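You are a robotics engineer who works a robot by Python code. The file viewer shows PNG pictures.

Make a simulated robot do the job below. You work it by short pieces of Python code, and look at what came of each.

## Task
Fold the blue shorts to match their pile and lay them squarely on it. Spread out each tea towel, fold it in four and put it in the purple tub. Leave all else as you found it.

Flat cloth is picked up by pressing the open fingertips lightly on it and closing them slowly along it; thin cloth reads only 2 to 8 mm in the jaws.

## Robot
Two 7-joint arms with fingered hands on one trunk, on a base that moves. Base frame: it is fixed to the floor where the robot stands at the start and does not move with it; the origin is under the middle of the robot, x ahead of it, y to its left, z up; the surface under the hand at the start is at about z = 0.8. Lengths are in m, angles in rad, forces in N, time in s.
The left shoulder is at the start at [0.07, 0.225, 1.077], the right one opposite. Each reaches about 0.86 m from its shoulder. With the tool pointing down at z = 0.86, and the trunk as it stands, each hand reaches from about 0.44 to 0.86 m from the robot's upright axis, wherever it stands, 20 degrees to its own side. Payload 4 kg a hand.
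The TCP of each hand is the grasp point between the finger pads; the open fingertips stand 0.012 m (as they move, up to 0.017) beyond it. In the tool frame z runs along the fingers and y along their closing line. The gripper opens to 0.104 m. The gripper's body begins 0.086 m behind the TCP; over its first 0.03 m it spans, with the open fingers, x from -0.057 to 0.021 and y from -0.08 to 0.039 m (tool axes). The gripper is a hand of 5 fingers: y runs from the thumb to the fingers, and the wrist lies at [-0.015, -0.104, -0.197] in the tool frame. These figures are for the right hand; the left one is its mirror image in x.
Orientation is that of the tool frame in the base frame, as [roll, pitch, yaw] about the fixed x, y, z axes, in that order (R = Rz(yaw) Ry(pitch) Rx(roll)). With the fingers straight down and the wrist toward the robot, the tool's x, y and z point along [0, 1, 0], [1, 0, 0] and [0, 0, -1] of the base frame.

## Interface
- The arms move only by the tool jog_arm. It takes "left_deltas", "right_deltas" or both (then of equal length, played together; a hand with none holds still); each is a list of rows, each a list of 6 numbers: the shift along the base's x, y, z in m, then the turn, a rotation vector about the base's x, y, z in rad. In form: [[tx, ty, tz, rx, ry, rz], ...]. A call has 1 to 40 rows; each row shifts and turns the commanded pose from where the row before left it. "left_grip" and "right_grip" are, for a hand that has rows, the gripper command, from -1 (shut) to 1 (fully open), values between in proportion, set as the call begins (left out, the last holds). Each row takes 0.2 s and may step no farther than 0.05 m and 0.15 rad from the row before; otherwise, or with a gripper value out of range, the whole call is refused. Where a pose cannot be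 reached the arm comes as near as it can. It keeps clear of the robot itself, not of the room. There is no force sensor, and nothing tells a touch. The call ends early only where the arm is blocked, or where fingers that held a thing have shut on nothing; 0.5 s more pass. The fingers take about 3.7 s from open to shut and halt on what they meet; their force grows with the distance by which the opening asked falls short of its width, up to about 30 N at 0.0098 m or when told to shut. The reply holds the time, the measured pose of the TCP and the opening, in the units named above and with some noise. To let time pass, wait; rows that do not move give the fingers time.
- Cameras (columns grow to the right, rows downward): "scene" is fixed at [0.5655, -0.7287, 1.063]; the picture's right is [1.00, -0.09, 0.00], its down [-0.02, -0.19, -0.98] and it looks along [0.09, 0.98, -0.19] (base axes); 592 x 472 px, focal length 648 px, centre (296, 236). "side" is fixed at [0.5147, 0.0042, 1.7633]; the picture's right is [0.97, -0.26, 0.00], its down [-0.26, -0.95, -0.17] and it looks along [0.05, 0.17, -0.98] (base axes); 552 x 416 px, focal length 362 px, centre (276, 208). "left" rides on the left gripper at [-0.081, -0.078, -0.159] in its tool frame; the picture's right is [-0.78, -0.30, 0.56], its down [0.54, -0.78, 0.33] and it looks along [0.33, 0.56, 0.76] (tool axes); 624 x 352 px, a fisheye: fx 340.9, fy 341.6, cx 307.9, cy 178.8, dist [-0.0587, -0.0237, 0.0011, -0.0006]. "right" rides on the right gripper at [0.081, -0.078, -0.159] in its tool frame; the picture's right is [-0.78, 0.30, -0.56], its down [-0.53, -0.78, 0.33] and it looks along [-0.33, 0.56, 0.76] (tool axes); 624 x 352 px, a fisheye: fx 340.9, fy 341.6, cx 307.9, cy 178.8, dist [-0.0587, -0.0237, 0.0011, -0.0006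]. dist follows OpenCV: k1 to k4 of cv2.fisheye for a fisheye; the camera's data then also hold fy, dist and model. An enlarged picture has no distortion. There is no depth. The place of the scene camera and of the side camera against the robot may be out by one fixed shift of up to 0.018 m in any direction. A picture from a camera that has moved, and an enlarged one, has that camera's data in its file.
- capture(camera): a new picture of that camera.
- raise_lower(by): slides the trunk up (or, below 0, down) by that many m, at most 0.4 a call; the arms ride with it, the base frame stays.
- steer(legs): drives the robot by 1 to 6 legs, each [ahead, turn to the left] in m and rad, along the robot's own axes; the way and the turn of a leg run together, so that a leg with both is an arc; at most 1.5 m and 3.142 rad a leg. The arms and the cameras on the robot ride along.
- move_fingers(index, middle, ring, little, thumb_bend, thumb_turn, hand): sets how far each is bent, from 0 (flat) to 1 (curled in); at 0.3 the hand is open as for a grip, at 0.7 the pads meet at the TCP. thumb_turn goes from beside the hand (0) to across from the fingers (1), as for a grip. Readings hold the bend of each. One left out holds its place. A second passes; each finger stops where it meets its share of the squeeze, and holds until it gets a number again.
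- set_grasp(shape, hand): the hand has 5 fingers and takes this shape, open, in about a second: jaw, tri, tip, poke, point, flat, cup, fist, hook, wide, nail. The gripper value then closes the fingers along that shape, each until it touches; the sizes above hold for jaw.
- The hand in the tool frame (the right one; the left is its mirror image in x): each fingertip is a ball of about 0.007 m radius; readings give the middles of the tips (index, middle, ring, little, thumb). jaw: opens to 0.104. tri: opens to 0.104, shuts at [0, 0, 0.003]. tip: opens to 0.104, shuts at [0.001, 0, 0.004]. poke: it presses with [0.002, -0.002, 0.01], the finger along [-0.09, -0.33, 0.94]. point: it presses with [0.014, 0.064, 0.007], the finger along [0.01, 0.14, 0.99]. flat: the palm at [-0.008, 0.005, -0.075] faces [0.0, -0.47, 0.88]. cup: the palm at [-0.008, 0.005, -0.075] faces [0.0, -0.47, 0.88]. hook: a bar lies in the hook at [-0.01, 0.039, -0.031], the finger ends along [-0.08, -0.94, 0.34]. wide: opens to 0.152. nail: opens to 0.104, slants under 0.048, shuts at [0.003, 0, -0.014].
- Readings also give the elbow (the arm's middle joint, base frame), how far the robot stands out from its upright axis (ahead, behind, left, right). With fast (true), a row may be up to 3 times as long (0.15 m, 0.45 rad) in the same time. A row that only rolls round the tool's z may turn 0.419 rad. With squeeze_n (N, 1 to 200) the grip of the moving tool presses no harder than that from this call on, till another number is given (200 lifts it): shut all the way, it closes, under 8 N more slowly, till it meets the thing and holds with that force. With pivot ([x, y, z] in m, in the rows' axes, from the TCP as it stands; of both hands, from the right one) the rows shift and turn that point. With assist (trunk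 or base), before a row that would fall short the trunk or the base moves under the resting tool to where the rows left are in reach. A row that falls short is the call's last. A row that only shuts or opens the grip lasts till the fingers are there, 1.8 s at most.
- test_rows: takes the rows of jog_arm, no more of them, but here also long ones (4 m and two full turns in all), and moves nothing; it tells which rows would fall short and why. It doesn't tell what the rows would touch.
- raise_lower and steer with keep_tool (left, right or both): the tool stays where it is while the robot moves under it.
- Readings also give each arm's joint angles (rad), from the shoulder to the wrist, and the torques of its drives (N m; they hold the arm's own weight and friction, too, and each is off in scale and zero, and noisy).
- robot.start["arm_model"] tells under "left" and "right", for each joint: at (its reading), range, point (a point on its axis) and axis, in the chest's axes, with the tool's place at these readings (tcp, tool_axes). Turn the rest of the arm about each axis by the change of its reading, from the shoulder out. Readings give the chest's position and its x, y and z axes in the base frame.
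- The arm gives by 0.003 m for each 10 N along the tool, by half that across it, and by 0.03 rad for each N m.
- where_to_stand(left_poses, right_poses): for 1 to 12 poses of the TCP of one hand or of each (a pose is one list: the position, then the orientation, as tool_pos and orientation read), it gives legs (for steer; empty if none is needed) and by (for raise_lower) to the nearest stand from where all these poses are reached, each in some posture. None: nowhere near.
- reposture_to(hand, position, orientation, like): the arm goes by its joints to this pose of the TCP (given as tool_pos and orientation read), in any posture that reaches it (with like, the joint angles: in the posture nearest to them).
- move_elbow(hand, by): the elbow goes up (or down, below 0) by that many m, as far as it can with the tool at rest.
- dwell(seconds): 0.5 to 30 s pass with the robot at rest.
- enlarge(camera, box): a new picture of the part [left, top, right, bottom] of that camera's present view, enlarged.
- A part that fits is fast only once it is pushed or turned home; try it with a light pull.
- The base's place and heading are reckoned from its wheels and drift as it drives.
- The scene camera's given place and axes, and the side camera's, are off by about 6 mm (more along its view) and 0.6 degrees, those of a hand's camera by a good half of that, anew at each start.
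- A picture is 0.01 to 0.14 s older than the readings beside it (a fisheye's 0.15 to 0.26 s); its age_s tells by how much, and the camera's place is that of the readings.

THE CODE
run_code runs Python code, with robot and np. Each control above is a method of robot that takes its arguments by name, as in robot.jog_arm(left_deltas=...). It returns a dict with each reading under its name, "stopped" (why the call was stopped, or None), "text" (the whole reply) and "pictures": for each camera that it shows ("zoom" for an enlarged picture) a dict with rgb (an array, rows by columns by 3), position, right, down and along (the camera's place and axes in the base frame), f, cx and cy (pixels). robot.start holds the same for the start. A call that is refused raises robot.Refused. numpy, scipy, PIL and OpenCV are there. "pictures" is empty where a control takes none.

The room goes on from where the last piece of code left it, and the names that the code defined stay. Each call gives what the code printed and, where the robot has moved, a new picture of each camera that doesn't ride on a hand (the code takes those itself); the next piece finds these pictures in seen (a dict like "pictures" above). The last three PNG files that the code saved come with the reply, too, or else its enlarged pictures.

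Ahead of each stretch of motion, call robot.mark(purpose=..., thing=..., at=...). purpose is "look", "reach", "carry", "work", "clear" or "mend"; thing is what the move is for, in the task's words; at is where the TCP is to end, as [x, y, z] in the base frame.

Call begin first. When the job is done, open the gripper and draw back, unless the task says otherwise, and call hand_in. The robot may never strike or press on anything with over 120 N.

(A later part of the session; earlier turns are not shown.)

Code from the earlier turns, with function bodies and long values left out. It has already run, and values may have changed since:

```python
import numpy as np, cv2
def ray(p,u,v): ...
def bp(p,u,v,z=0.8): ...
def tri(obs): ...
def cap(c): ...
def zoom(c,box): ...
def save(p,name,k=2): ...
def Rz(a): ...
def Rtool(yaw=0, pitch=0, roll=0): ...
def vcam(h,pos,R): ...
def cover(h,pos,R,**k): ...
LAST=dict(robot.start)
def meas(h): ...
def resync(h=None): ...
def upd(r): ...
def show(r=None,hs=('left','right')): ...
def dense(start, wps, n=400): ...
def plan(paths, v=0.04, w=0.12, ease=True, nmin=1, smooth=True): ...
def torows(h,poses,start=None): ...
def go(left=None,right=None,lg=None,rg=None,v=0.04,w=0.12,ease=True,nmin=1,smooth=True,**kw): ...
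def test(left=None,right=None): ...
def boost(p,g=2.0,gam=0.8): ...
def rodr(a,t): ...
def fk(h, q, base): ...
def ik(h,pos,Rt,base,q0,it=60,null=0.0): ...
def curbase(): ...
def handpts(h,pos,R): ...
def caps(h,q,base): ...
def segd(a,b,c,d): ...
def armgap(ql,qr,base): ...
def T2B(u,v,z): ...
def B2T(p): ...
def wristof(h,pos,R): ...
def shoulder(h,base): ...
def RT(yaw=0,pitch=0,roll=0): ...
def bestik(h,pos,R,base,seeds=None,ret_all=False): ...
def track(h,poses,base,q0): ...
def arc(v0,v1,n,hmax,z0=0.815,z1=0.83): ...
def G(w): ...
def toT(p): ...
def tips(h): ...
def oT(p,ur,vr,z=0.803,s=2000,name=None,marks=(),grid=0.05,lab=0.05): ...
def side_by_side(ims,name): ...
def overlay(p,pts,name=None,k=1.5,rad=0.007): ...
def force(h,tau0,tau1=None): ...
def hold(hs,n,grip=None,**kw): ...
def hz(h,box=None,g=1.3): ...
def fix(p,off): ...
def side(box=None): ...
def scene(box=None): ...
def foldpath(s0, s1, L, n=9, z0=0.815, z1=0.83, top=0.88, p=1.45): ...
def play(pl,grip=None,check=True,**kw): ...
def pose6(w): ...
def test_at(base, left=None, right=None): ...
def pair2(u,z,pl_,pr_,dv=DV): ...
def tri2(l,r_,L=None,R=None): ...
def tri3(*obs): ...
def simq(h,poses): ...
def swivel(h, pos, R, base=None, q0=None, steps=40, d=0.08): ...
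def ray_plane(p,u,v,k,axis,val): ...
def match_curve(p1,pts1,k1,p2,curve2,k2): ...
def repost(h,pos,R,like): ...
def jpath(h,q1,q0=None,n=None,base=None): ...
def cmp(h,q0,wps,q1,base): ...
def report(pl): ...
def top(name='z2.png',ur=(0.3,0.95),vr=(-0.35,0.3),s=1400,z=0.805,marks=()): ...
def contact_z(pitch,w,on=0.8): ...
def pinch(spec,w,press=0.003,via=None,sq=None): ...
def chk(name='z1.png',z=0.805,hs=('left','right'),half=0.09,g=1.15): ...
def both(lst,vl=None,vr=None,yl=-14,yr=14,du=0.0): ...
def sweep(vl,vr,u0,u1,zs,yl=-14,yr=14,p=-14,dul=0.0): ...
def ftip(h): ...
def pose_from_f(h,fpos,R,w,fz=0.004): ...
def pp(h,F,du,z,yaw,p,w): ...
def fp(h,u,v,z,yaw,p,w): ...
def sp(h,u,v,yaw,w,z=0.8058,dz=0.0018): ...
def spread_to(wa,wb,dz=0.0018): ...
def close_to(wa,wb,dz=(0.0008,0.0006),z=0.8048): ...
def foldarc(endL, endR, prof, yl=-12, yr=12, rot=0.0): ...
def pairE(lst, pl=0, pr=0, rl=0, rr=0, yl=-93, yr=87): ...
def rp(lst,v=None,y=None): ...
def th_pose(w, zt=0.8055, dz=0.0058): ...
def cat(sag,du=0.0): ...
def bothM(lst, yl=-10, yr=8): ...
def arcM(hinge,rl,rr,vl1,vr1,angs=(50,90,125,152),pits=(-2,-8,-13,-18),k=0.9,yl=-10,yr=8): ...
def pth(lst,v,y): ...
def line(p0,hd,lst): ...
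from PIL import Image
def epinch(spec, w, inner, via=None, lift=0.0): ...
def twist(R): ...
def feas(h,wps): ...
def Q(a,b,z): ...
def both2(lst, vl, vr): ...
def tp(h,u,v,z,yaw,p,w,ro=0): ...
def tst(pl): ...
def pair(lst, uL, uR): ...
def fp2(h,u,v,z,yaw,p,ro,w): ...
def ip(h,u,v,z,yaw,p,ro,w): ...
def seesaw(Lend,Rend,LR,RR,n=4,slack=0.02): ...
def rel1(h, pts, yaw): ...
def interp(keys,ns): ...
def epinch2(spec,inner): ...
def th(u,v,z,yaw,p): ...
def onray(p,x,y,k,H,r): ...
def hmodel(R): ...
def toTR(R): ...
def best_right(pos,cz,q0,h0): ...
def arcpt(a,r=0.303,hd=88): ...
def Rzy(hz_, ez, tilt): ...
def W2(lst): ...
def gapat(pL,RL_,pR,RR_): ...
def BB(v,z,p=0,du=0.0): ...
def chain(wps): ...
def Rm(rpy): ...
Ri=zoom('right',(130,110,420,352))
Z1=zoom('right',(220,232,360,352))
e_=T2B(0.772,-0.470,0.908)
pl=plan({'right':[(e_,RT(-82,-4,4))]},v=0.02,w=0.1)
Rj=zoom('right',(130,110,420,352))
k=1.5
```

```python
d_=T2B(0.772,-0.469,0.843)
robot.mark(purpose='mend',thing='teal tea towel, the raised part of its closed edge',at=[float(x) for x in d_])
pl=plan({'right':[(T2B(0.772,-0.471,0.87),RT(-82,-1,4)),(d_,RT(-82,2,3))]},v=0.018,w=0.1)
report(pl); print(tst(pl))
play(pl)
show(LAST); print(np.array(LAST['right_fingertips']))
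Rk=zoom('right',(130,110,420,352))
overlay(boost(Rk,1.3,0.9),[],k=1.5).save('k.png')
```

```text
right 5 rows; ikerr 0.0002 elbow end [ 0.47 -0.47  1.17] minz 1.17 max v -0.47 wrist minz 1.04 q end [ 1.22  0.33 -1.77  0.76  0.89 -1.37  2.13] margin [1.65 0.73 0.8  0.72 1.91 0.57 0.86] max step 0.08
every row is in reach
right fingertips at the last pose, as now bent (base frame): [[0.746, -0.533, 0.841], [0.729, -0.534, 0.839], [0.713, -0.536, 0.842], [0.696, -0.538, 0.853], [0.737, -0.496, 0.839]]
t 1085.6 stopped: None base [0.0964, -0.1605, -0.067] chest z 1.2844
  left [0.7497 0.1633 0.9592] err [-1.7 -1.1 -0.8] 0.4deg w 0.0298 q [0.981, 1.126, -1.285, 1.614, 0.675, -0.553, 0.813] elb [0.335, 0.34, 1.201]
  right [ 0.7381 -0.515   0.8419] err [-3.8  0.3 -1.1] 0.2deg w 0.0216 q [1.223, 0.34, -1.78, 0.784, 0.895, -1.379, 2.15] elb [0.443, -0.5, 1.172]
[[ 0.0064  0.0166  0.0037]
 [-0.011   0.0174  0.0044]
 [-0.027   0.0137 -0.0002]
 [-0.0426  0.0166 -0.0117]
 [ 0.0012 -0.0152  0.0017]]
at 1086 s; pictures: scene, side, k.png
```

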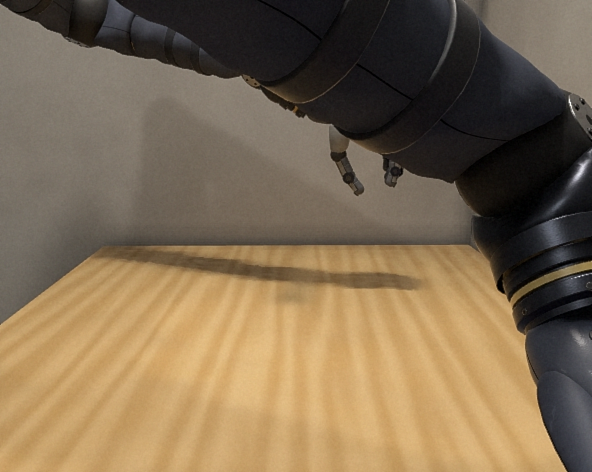

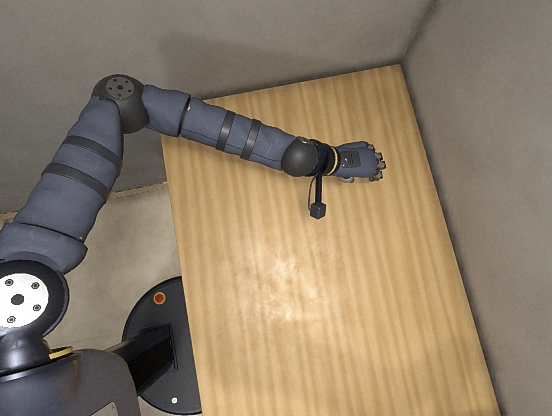

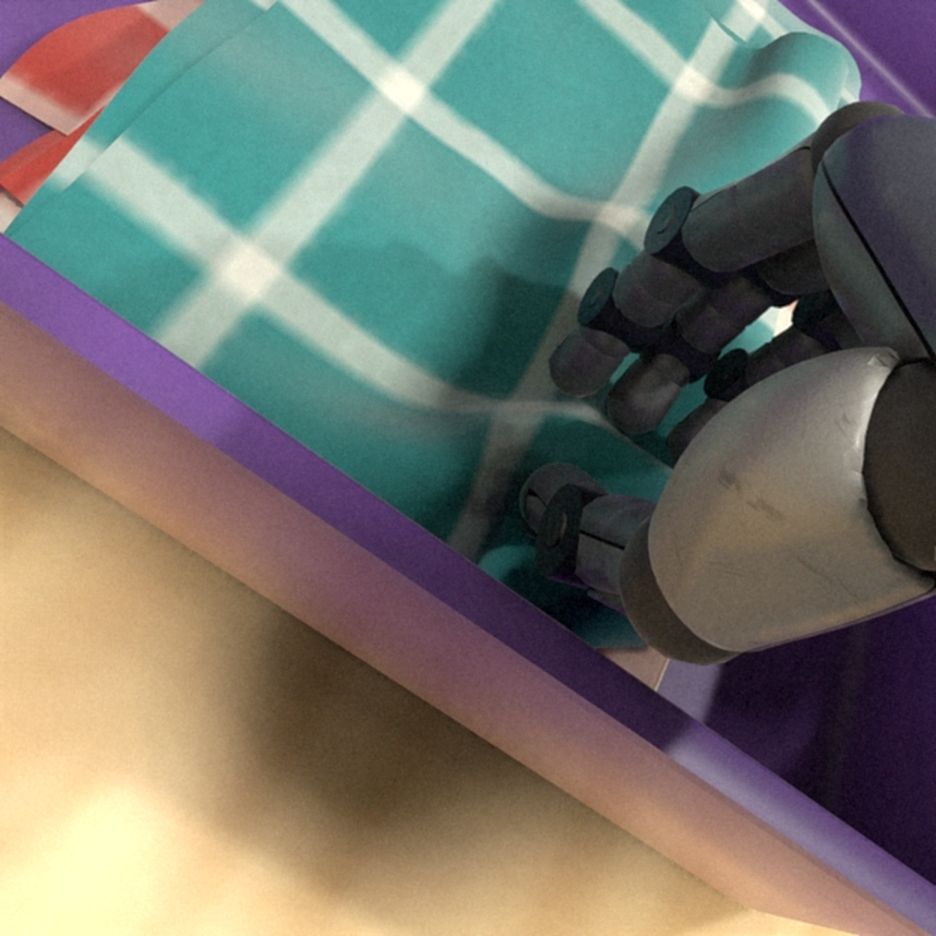

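```python
e_=T2B(0.75,-0.46,0.985)
robot.mark(purpose='clear',thing='teal tea towel',at=[float(x) for x in e_])
pl=plan({'right':[(T2B(0.772,-0.471,0.885),RT(-82,0,4)),(e_,RT(-76,-10,22))]},v=0.03,w=0.11)
report(pl); print(tst(pl))
play(pl)
show(LAST)
Rl=zoom('right',(110,110,400,352))
overlay(boost(Rl,1.3,0.9),[],k=1.5).save('l.png')
oT(Rl,(0.66,0.96),(-0.74,-0.38),z=0.835,s=2800,name='ro.png')
print(B2T(Rl['position']))
```

```text
right 6 rows; ikerr 0.0001 elbow end [ 0.41 -0.61  1.24] minz 1.18 max v -0.48 wrist minz 1.05 q end [ 1.41  0.81 -1.67  1.55  0.86 -1.36  2.37] margin [1.55 0.77 0.8  0.8  1.94 0.57 0.63] max step 0.2
every row is in reach
right fingertips at the last pose, as now bent (base frame): [[0.727, -0.52, 0.98], [0.711, -0.523, 0.974], [0.695, -0.525, 0.972], [0.676, -0.531, 0.976], [0.715, -0.487, 0.985]]
t 1088.2 stopped: None base [0.0964, -0.1605, -0.067] chest z 1.2849
  left [0.7499 0.1633 0.9591] err [-1.5 -1.1 -0.9] 0.3deg w 0.0298 q [0.981, 1.126, -1.285, 1.614, 0.674, -0.552, 0.815] elb [0.335, 0.34, 1.201]
  right [ 0.7162 -0.5053  0.9845] err [-4.3 -0.4 -0.5] 0.3deg w 0.022 q [1.412, 0.815, -1.667, 1.569, 0.862, -1.372, 2.379] elb [0.374, -0.631, 1.245]
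[ 0.75064859 -0.41194236  1.1733    ]
at 1088 s; pictures: scene, side, l.png, ro.png
```

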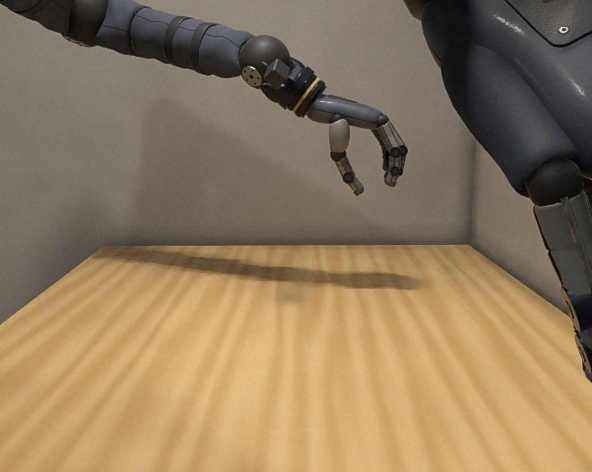

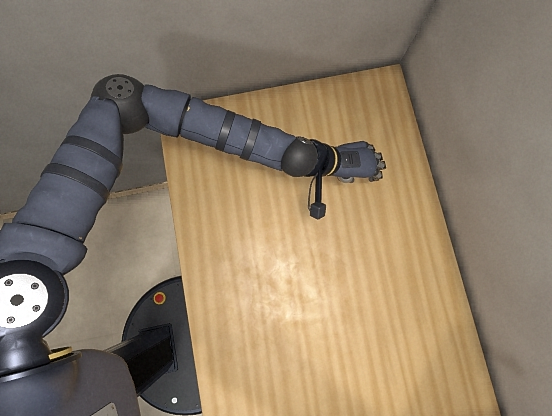

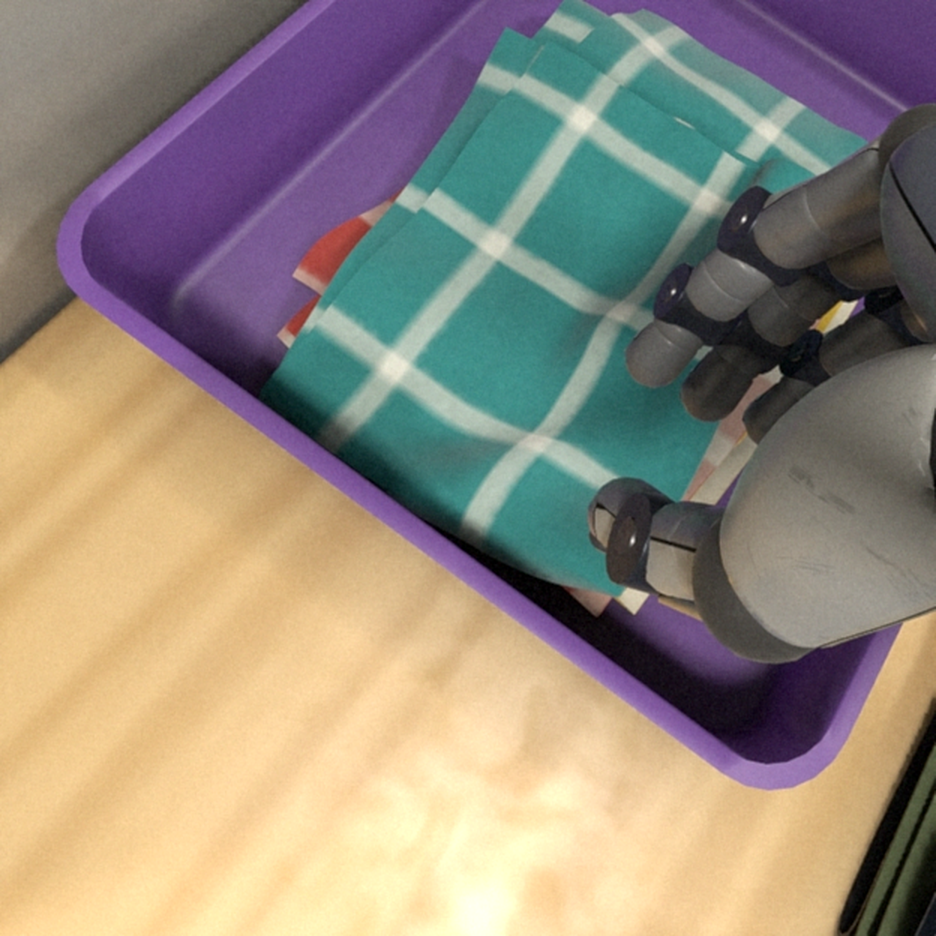

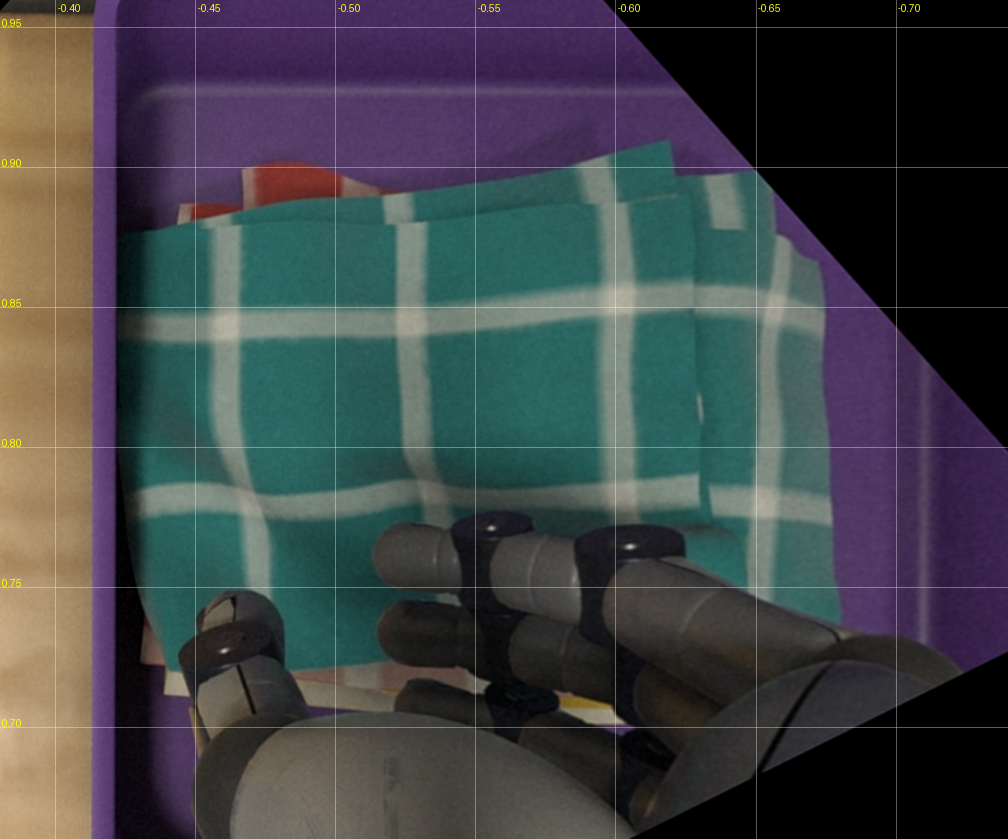

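```python
cp=np.array([0.081,-0.078,-0.159]); cr=np.array([-0.78,0.30,-0.56]); cd=np.array([-0.53,-0.78,0.33]); ca=np.array([-0.33,0.56,0.76])
def fish(pos,R,X):
    d=R.T@(X-pos)-cp; x,y,z=d@cr,d@cd,d@ca; r=np.hypot(x,y); th=np.arctan2(r,z); td=th*(1-0.0587*th**2-0.0237*th**4)
    return np.array([307.9+341*td*x/r,178.8+341*td*y/r])
pile=[T2B(u,v,0.87) for u,v in ((0.30,-0.37),(0.585,-0.37),(0.585,-0.67),(0.30,-0.67))]
tub=[T2B(u,v,0.835) for u,v in ((0.72,-0.43),(0.89,-0.43),(0.89,-0.67),(0.72,-0.67))]
for pos,o in [((0.50,-0.28,1.02),(-75,15,10)),((0.48,-0.30,1.05),(-80,0,10)),((0.46,-0.32,1.06),(-85,-5,0)),((0.5,-0.30,1.05),(-95,0,0)),((0.5,-0.32,1.08),(-85,-10,-10))]:
    P_=T2B(*pos); R_=RT(*o)
    print(pos,o,'pile',[fish(P_,R_,X).round().tolist() for X in pile],'tub',[fish(P_,R_,X).round().tolist() for X in tub])
    pl=plan({'right':[(P_,R_)]},v=0.04,w=0.12); report(pl); print(tst(pl)[:60])
```

```text
(0.5, -0.28, 1.02) (-75, 15, 10) pile [[407.0, 347.0], [211.0, 204.0], [316.0, 109.0], [438.0, 207.0]] tub [[158.0, 132.0], [95.0, 72.0], [189.0, 37.0], [250.0, 80.0]]
right 9 rows; ikerr 0.055 elbow end [ 0.5  -0.45  1.32] minz 1.24 max v -0.45 wrist minz 1.18 q end [ 1.69  0.25 -1.99  2.04  1.31 -2.01  3.  ] margin [1.28 0.66 0.57 0.43 1.55 0.   0.  ] max step 0.19
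right hand would fall short: row 7, 8, 9 (row 7: joint 6, 7 
(0.48, -0.3, 1.05) (-80, 0, 10) pile [[386.0, 312.0], [193.0, 178.0], [310.0, 56.0], [438.0, 157.0]] tub [[145.0, 101.0], [82.0, 49.0], [179.0, -10.0], [242.0, 28.0]]
right 10 rows; ikerr 0.049 elbow end [ 0.46 -0.54  1.29] minz 1.25 max v -0.54 wrist minz 1.18 q end [ 1.61  0.57 -1.74  2.25  1.32 -2.01  3.  ] margin [1.36 0.97 0.83 0.26 1.54 0.   0.  ] max step 0.12
right hand would fall short: row 8, 9, 10 (row 8: joint 6, 7
(0.46, -0.32, 1.06) (-85, -5, 0) pile [[337.0, 290.0], [146.0, 153.0], [275.0, 18.0], [400.0, 130.0]] tub [[101.0, 68.0], [44.0, 15.0], [147.0, -53.0], [207.0, -13.0]]
right 10 rows; ikerr 0.0339 elbow end [ 0.45 -0.56  1.3 ] minz 1.25 max v -0.56 wrist minz 1.18 q end [ 1.62  0.65 -1.68  2.25  1.53 -2.01  3.  ] margin [1.34 1.05 0.88 0.27 1.33 0.   0.  ] max step 0.14
every row is in reach
right fingertips at the last pose, as 
(0.5, -0.3, 1.05) (-95, 0, 0) pile [[362.0, 274.0], [161.0, 176.0], [254.0, 22.0], [386.0, 114.0]] tub [[92.0, 96.0], [19.0, 50.0], [111.0, -34.0], [180.0, -1.0]]
right 9 rows; ikerr 0.0486 elbow end [ 0.48 -0.51  1.31] minz 1.25 max v -0.51 wrist minz 1.18 q end [ 1.67  0.48 -1.78  1.94  1.6  -2.01  3.  ] margin [1.3  0.88 0.78 0.53 1.26 0.   0.  ] max step 0.15
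every row is in reach
right fingertips at the last pose, as 
(0.5, -0.32, 1.08) (-85, -10, -10) pile [[320.0, 283.0], [158.0, 144.0], [294.0, 11.0], [394.0, 135.0]] tub [[115.0, 46.0], [58.0, -20.0], [172.0, -84.0], [229.0, -33.0]]
right 9 rows; ikerr 0.0002 elbow end [ 0.46 -0.55  1.31] minz 1.25 max v -0.55 wrist minz 1.19 q end [ 1.66  0.61 -1.65  2.07  1.67 -2.01  2.87] margin [1.3  1.02 0.9  0.44 1.19 0.   0.14] max step 0.16
every row is in reach
right fingertips at the last pose, as
at 1088 s; pictures: scene, side
```

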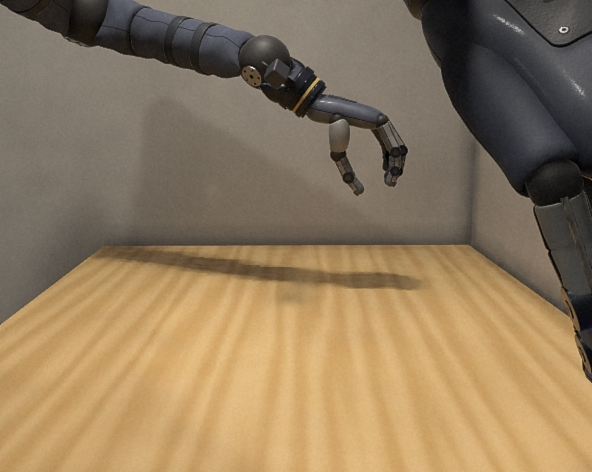

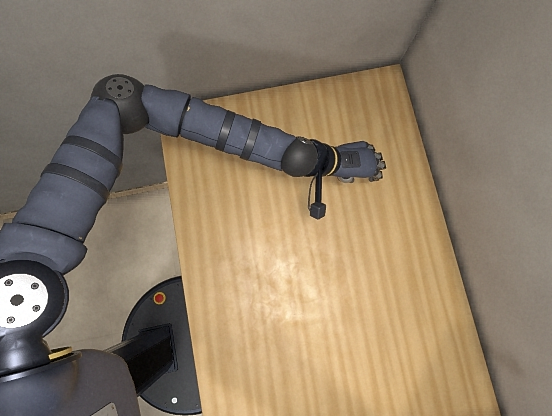

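```python
for pos,o in [((0.48,-0.38,1.07),(-70,-12,-5)),((0.47,-0.40,1.07),(-60,-15,-5)),((0.48,-0.36,1.06),(-75,-10,-12)),((0.47,-0.38,1.05),(-65,-10,-8)),((0.45,-0.42,1.06),(-45,-12,0))]:
    P_=T2B(*pos); R_=RT(*o)
    print(pos,o,'pile',[fish(P_,R_,X).round().tolist() for X in pile],'tub',[fish(P_,R_,X).round().tolist() for X in tub])
    pl=plan({'right':[(P_,R_)]},v=0.04,w=0.12); report(pl); print(tst(pl)[:24])
```

```text
(0.48, -0.38, 1.07) (-70, -12, -5) pile [[291.0, 342.0], [143.0, 159.0], [320.0, 48.0], [411.0, 199.0]] tub [[127.0, 52.0], [88.0, -25.0], [214.0, -69.0], [262.0, -8.0]]
right 9 rows; ikerr 0.0 elbow end [ 0.4  -0.63  1.29] minz 1.25 max v -0.61 wrist minz 1.19 q end [ 1.58  0.9  -1.58  2.32  1.42 -1.98  2.58] margin [1.38 1.23 0.9  0.19 1.44 0.03 0.42] max step 0.12
every row is in reach
ri
(0.47, -0.4, 1.07) (-60, -15, -5) pile [[258.0, 352.0], [142.0, 140.0], [341.0, 62.0], [410.0, 230.0]] tub [[149.0, 34.0], [125.0, -47.0], [256.0, -70.0], [293.0, -2.0]]
right 9 rows; ikerr 0.0 elbow end [ 0.36 -0.65  1.29] minz 1.25 max v -0.61 wrist minz 1.19 q end [ 1.61  1.04 -1.61  2.39  1.37 -1.89  2.33] margin [1.35 1.24 0.9  0.12 1.49 0.12 0.64] max step 0.13
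every row is in reach
ri
(0.48, -0.36, 1.06) (-75, -10, -12) pile [[287.0, 321.0], [135.0, 140.0], [306.0, 27.0], [393.0, 175.0]] tub [[114.0, 30.0], [75.0, -47.0], [201.0, -90.0], [248.0, -29.0]]
right 9 rows; ikerr 0.0002 elbow end [ 0.43 -0.59  1.29] minz 1.25 max v -0.59 wrist minz 1.19 q end [ 1.61  0.75 -1.66  2.2   1.54 -2.01  2.67] margin [1.36 1.15 0.9  0.31 1.33 0.   0.34] max step 0.13
every row is in reach
ri
(0.47, -0.38, 1.05) (-65, -10, -8) pile [[275.0, 351.0], [138.0, 140.0], [328.0, 52.0], [406.0, 214.0]] tub [[135.0, 31.0], [106.0, -49.0], [234.0, -74.0], [275.0, -8.0]]
right 9 rows; ikerr 0.0 elbow end [ 0.4  -0.62  1.28] minz 1.25 max v -0.61 wrist minz 1.18 q end [ 1.55  0.87 -1.64  2.34  1.36 -1.99  2.53] margin [1.41 1.23 0.89 0.17 1.5  0.02 0.47] max step 0.12
every row is in reach
ri
(0.45, -0.42, 1.06) (-45, -12, 0) pile [[222.0, 373.0], [150.0, 129.0], [362.0, 99.0], [411.0, 282.0]] tub [[179.0, 37.0], [172.0, -42.0], [299.0, -37.0], [325.0, 33.0]]
right 9 rows; ikerr 0.0127 elbow end [ 0.31 -0.68  1.28] minz 1.25 max v -0.62 wrist minz 1.18 q end [ 1.53  1.21 -1.57  2.51  1.17 -1.78  2.05] margin [1.37 1.25 0.87 0.   1.69 0.23 0.65] max step 0.15
right hand would fall sh
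at 1088 s; pictures: scene, side
```

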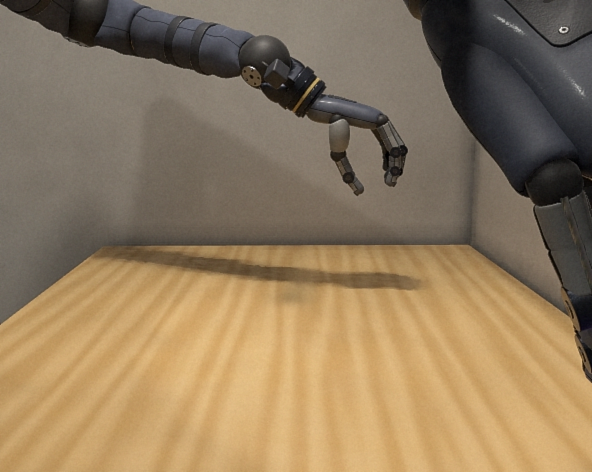

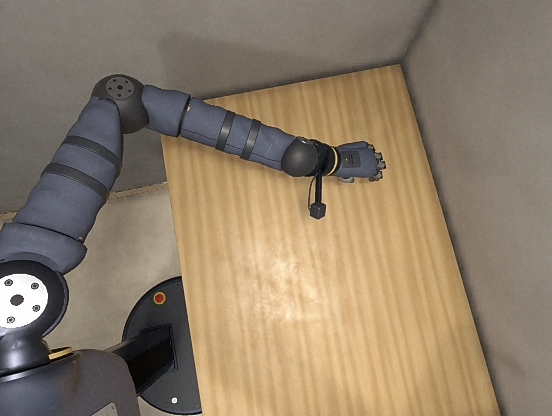

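```python
e_=T2B(0.50,-0.39,1.07)
pl=plan({'right':[(e_,RT(-63,-14,-3))],'left':[(T2B(0.64,0.20,1.02),RT(-5,15))]},v=0.03,w=0.1,nmin=13)
report(pl); print(tst(pl)[:24])
robot.mark(purpose='clear',thing='tea towels in the purple tub and blue shorts on their pile',at=[float(x) for x in e_])
play(pl,{'right':1,'left':1})
show(LAST)
P=cap('right')
Image.fromarray(P['rgb']).resize((1248,704),Image.LANCZOS).save('rfull.png')
Rn=zoom('right',(100,0,452,352))
overlay(boost(Rn,1.3,0.9),[],k=1.5).save('n.png')
oT(Rn,(0.24,0.68),(-0.74,-0.30),z=0.868,s=2000,name='ro.png')
```

```text
right 13 rows; ikerr 0.0003 elbow end [ 0.38 -0.64  1.29] minz 1.25 max v -0.61 wrist minz 1.18 q end [ 1.61  0.97 -1.6   2.3   1.35 -1.89  2.37] margin [1.36 1.23 0.9  0.21 1.52 0.12 0.63] max step 0.08
left 13 rows; ikerr 0.0001 elbow end [0.24 0.39 1.25] minz 1.2 max v 0.39 wrist minz 1.13 q end [ 0.95  1.42 -1.24  2.06  0.63 -0.67  0.98] margin [1.98 1.14 1.28 0.46 2.17 1.33 2.03] max step 0.04
span [0.608 0.667] gap 0.32
every row is in reach
le
t 1091.2 stopped: None base [0.0964, -0.1605, -0.067] chest z 1.2847
  left [0.6494 0.1597 1.0194] err [-1.6 -0.9 -0.6] 0.4deg w 0.0966 q [0.925, 1.428, -1.218, 2.068, 0.607, -0.679, 0.993] elb [0.258, 0.379, 1.251]
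  right [ 0.4714 -0.4204  1.0694] err [-3.9 -0.6 -0.6] 0.3deg w 0.0966 q [1.681, 0.969, -1.686, 2.314, 1.368, -1.848, 2.393] elb [0.337, -0.663, 1.305]
at 1092 s; pictures: scene, side, rfull.png, n.png, ro.png
```

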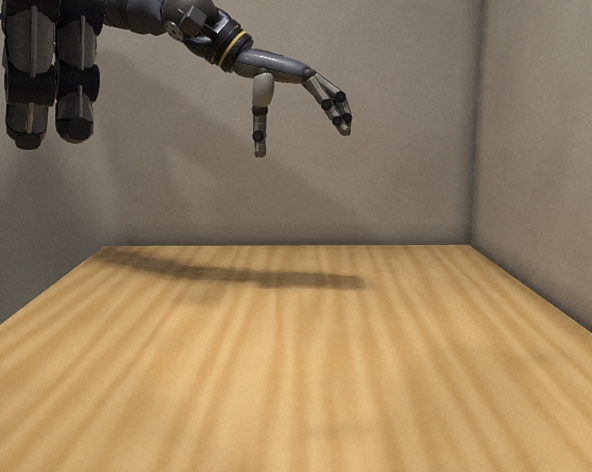

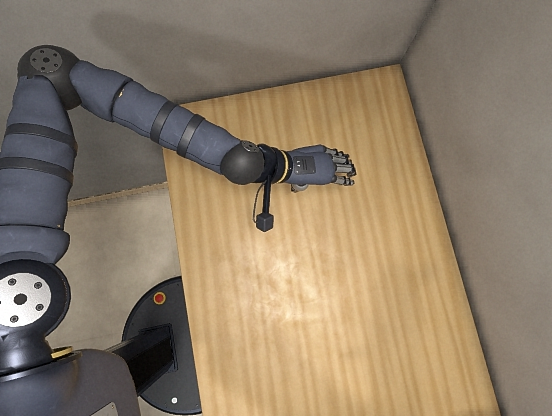

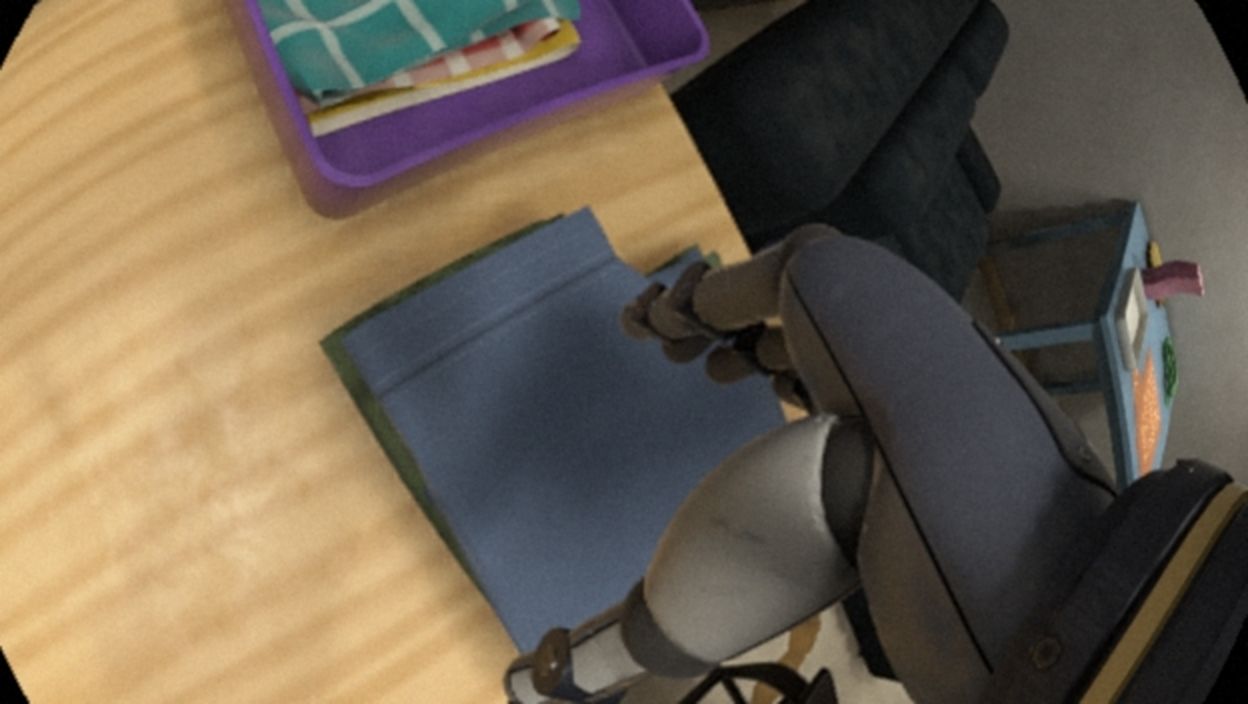

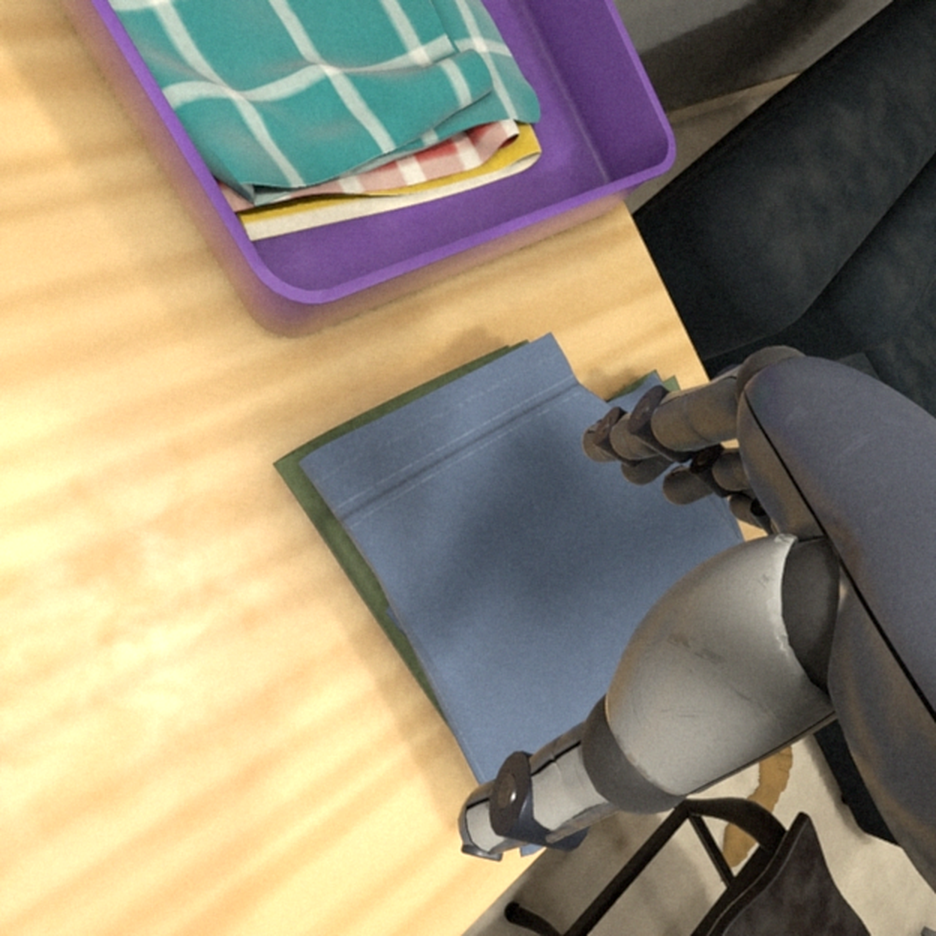

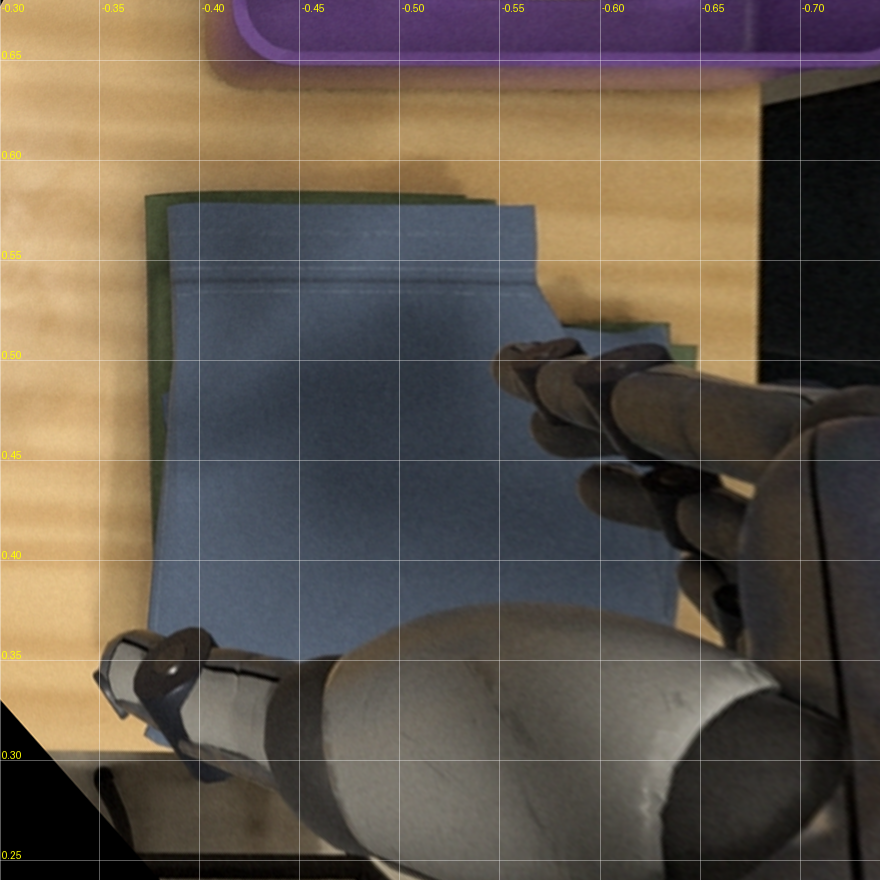

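Request:
hand_in()

```text
Handed in.
```

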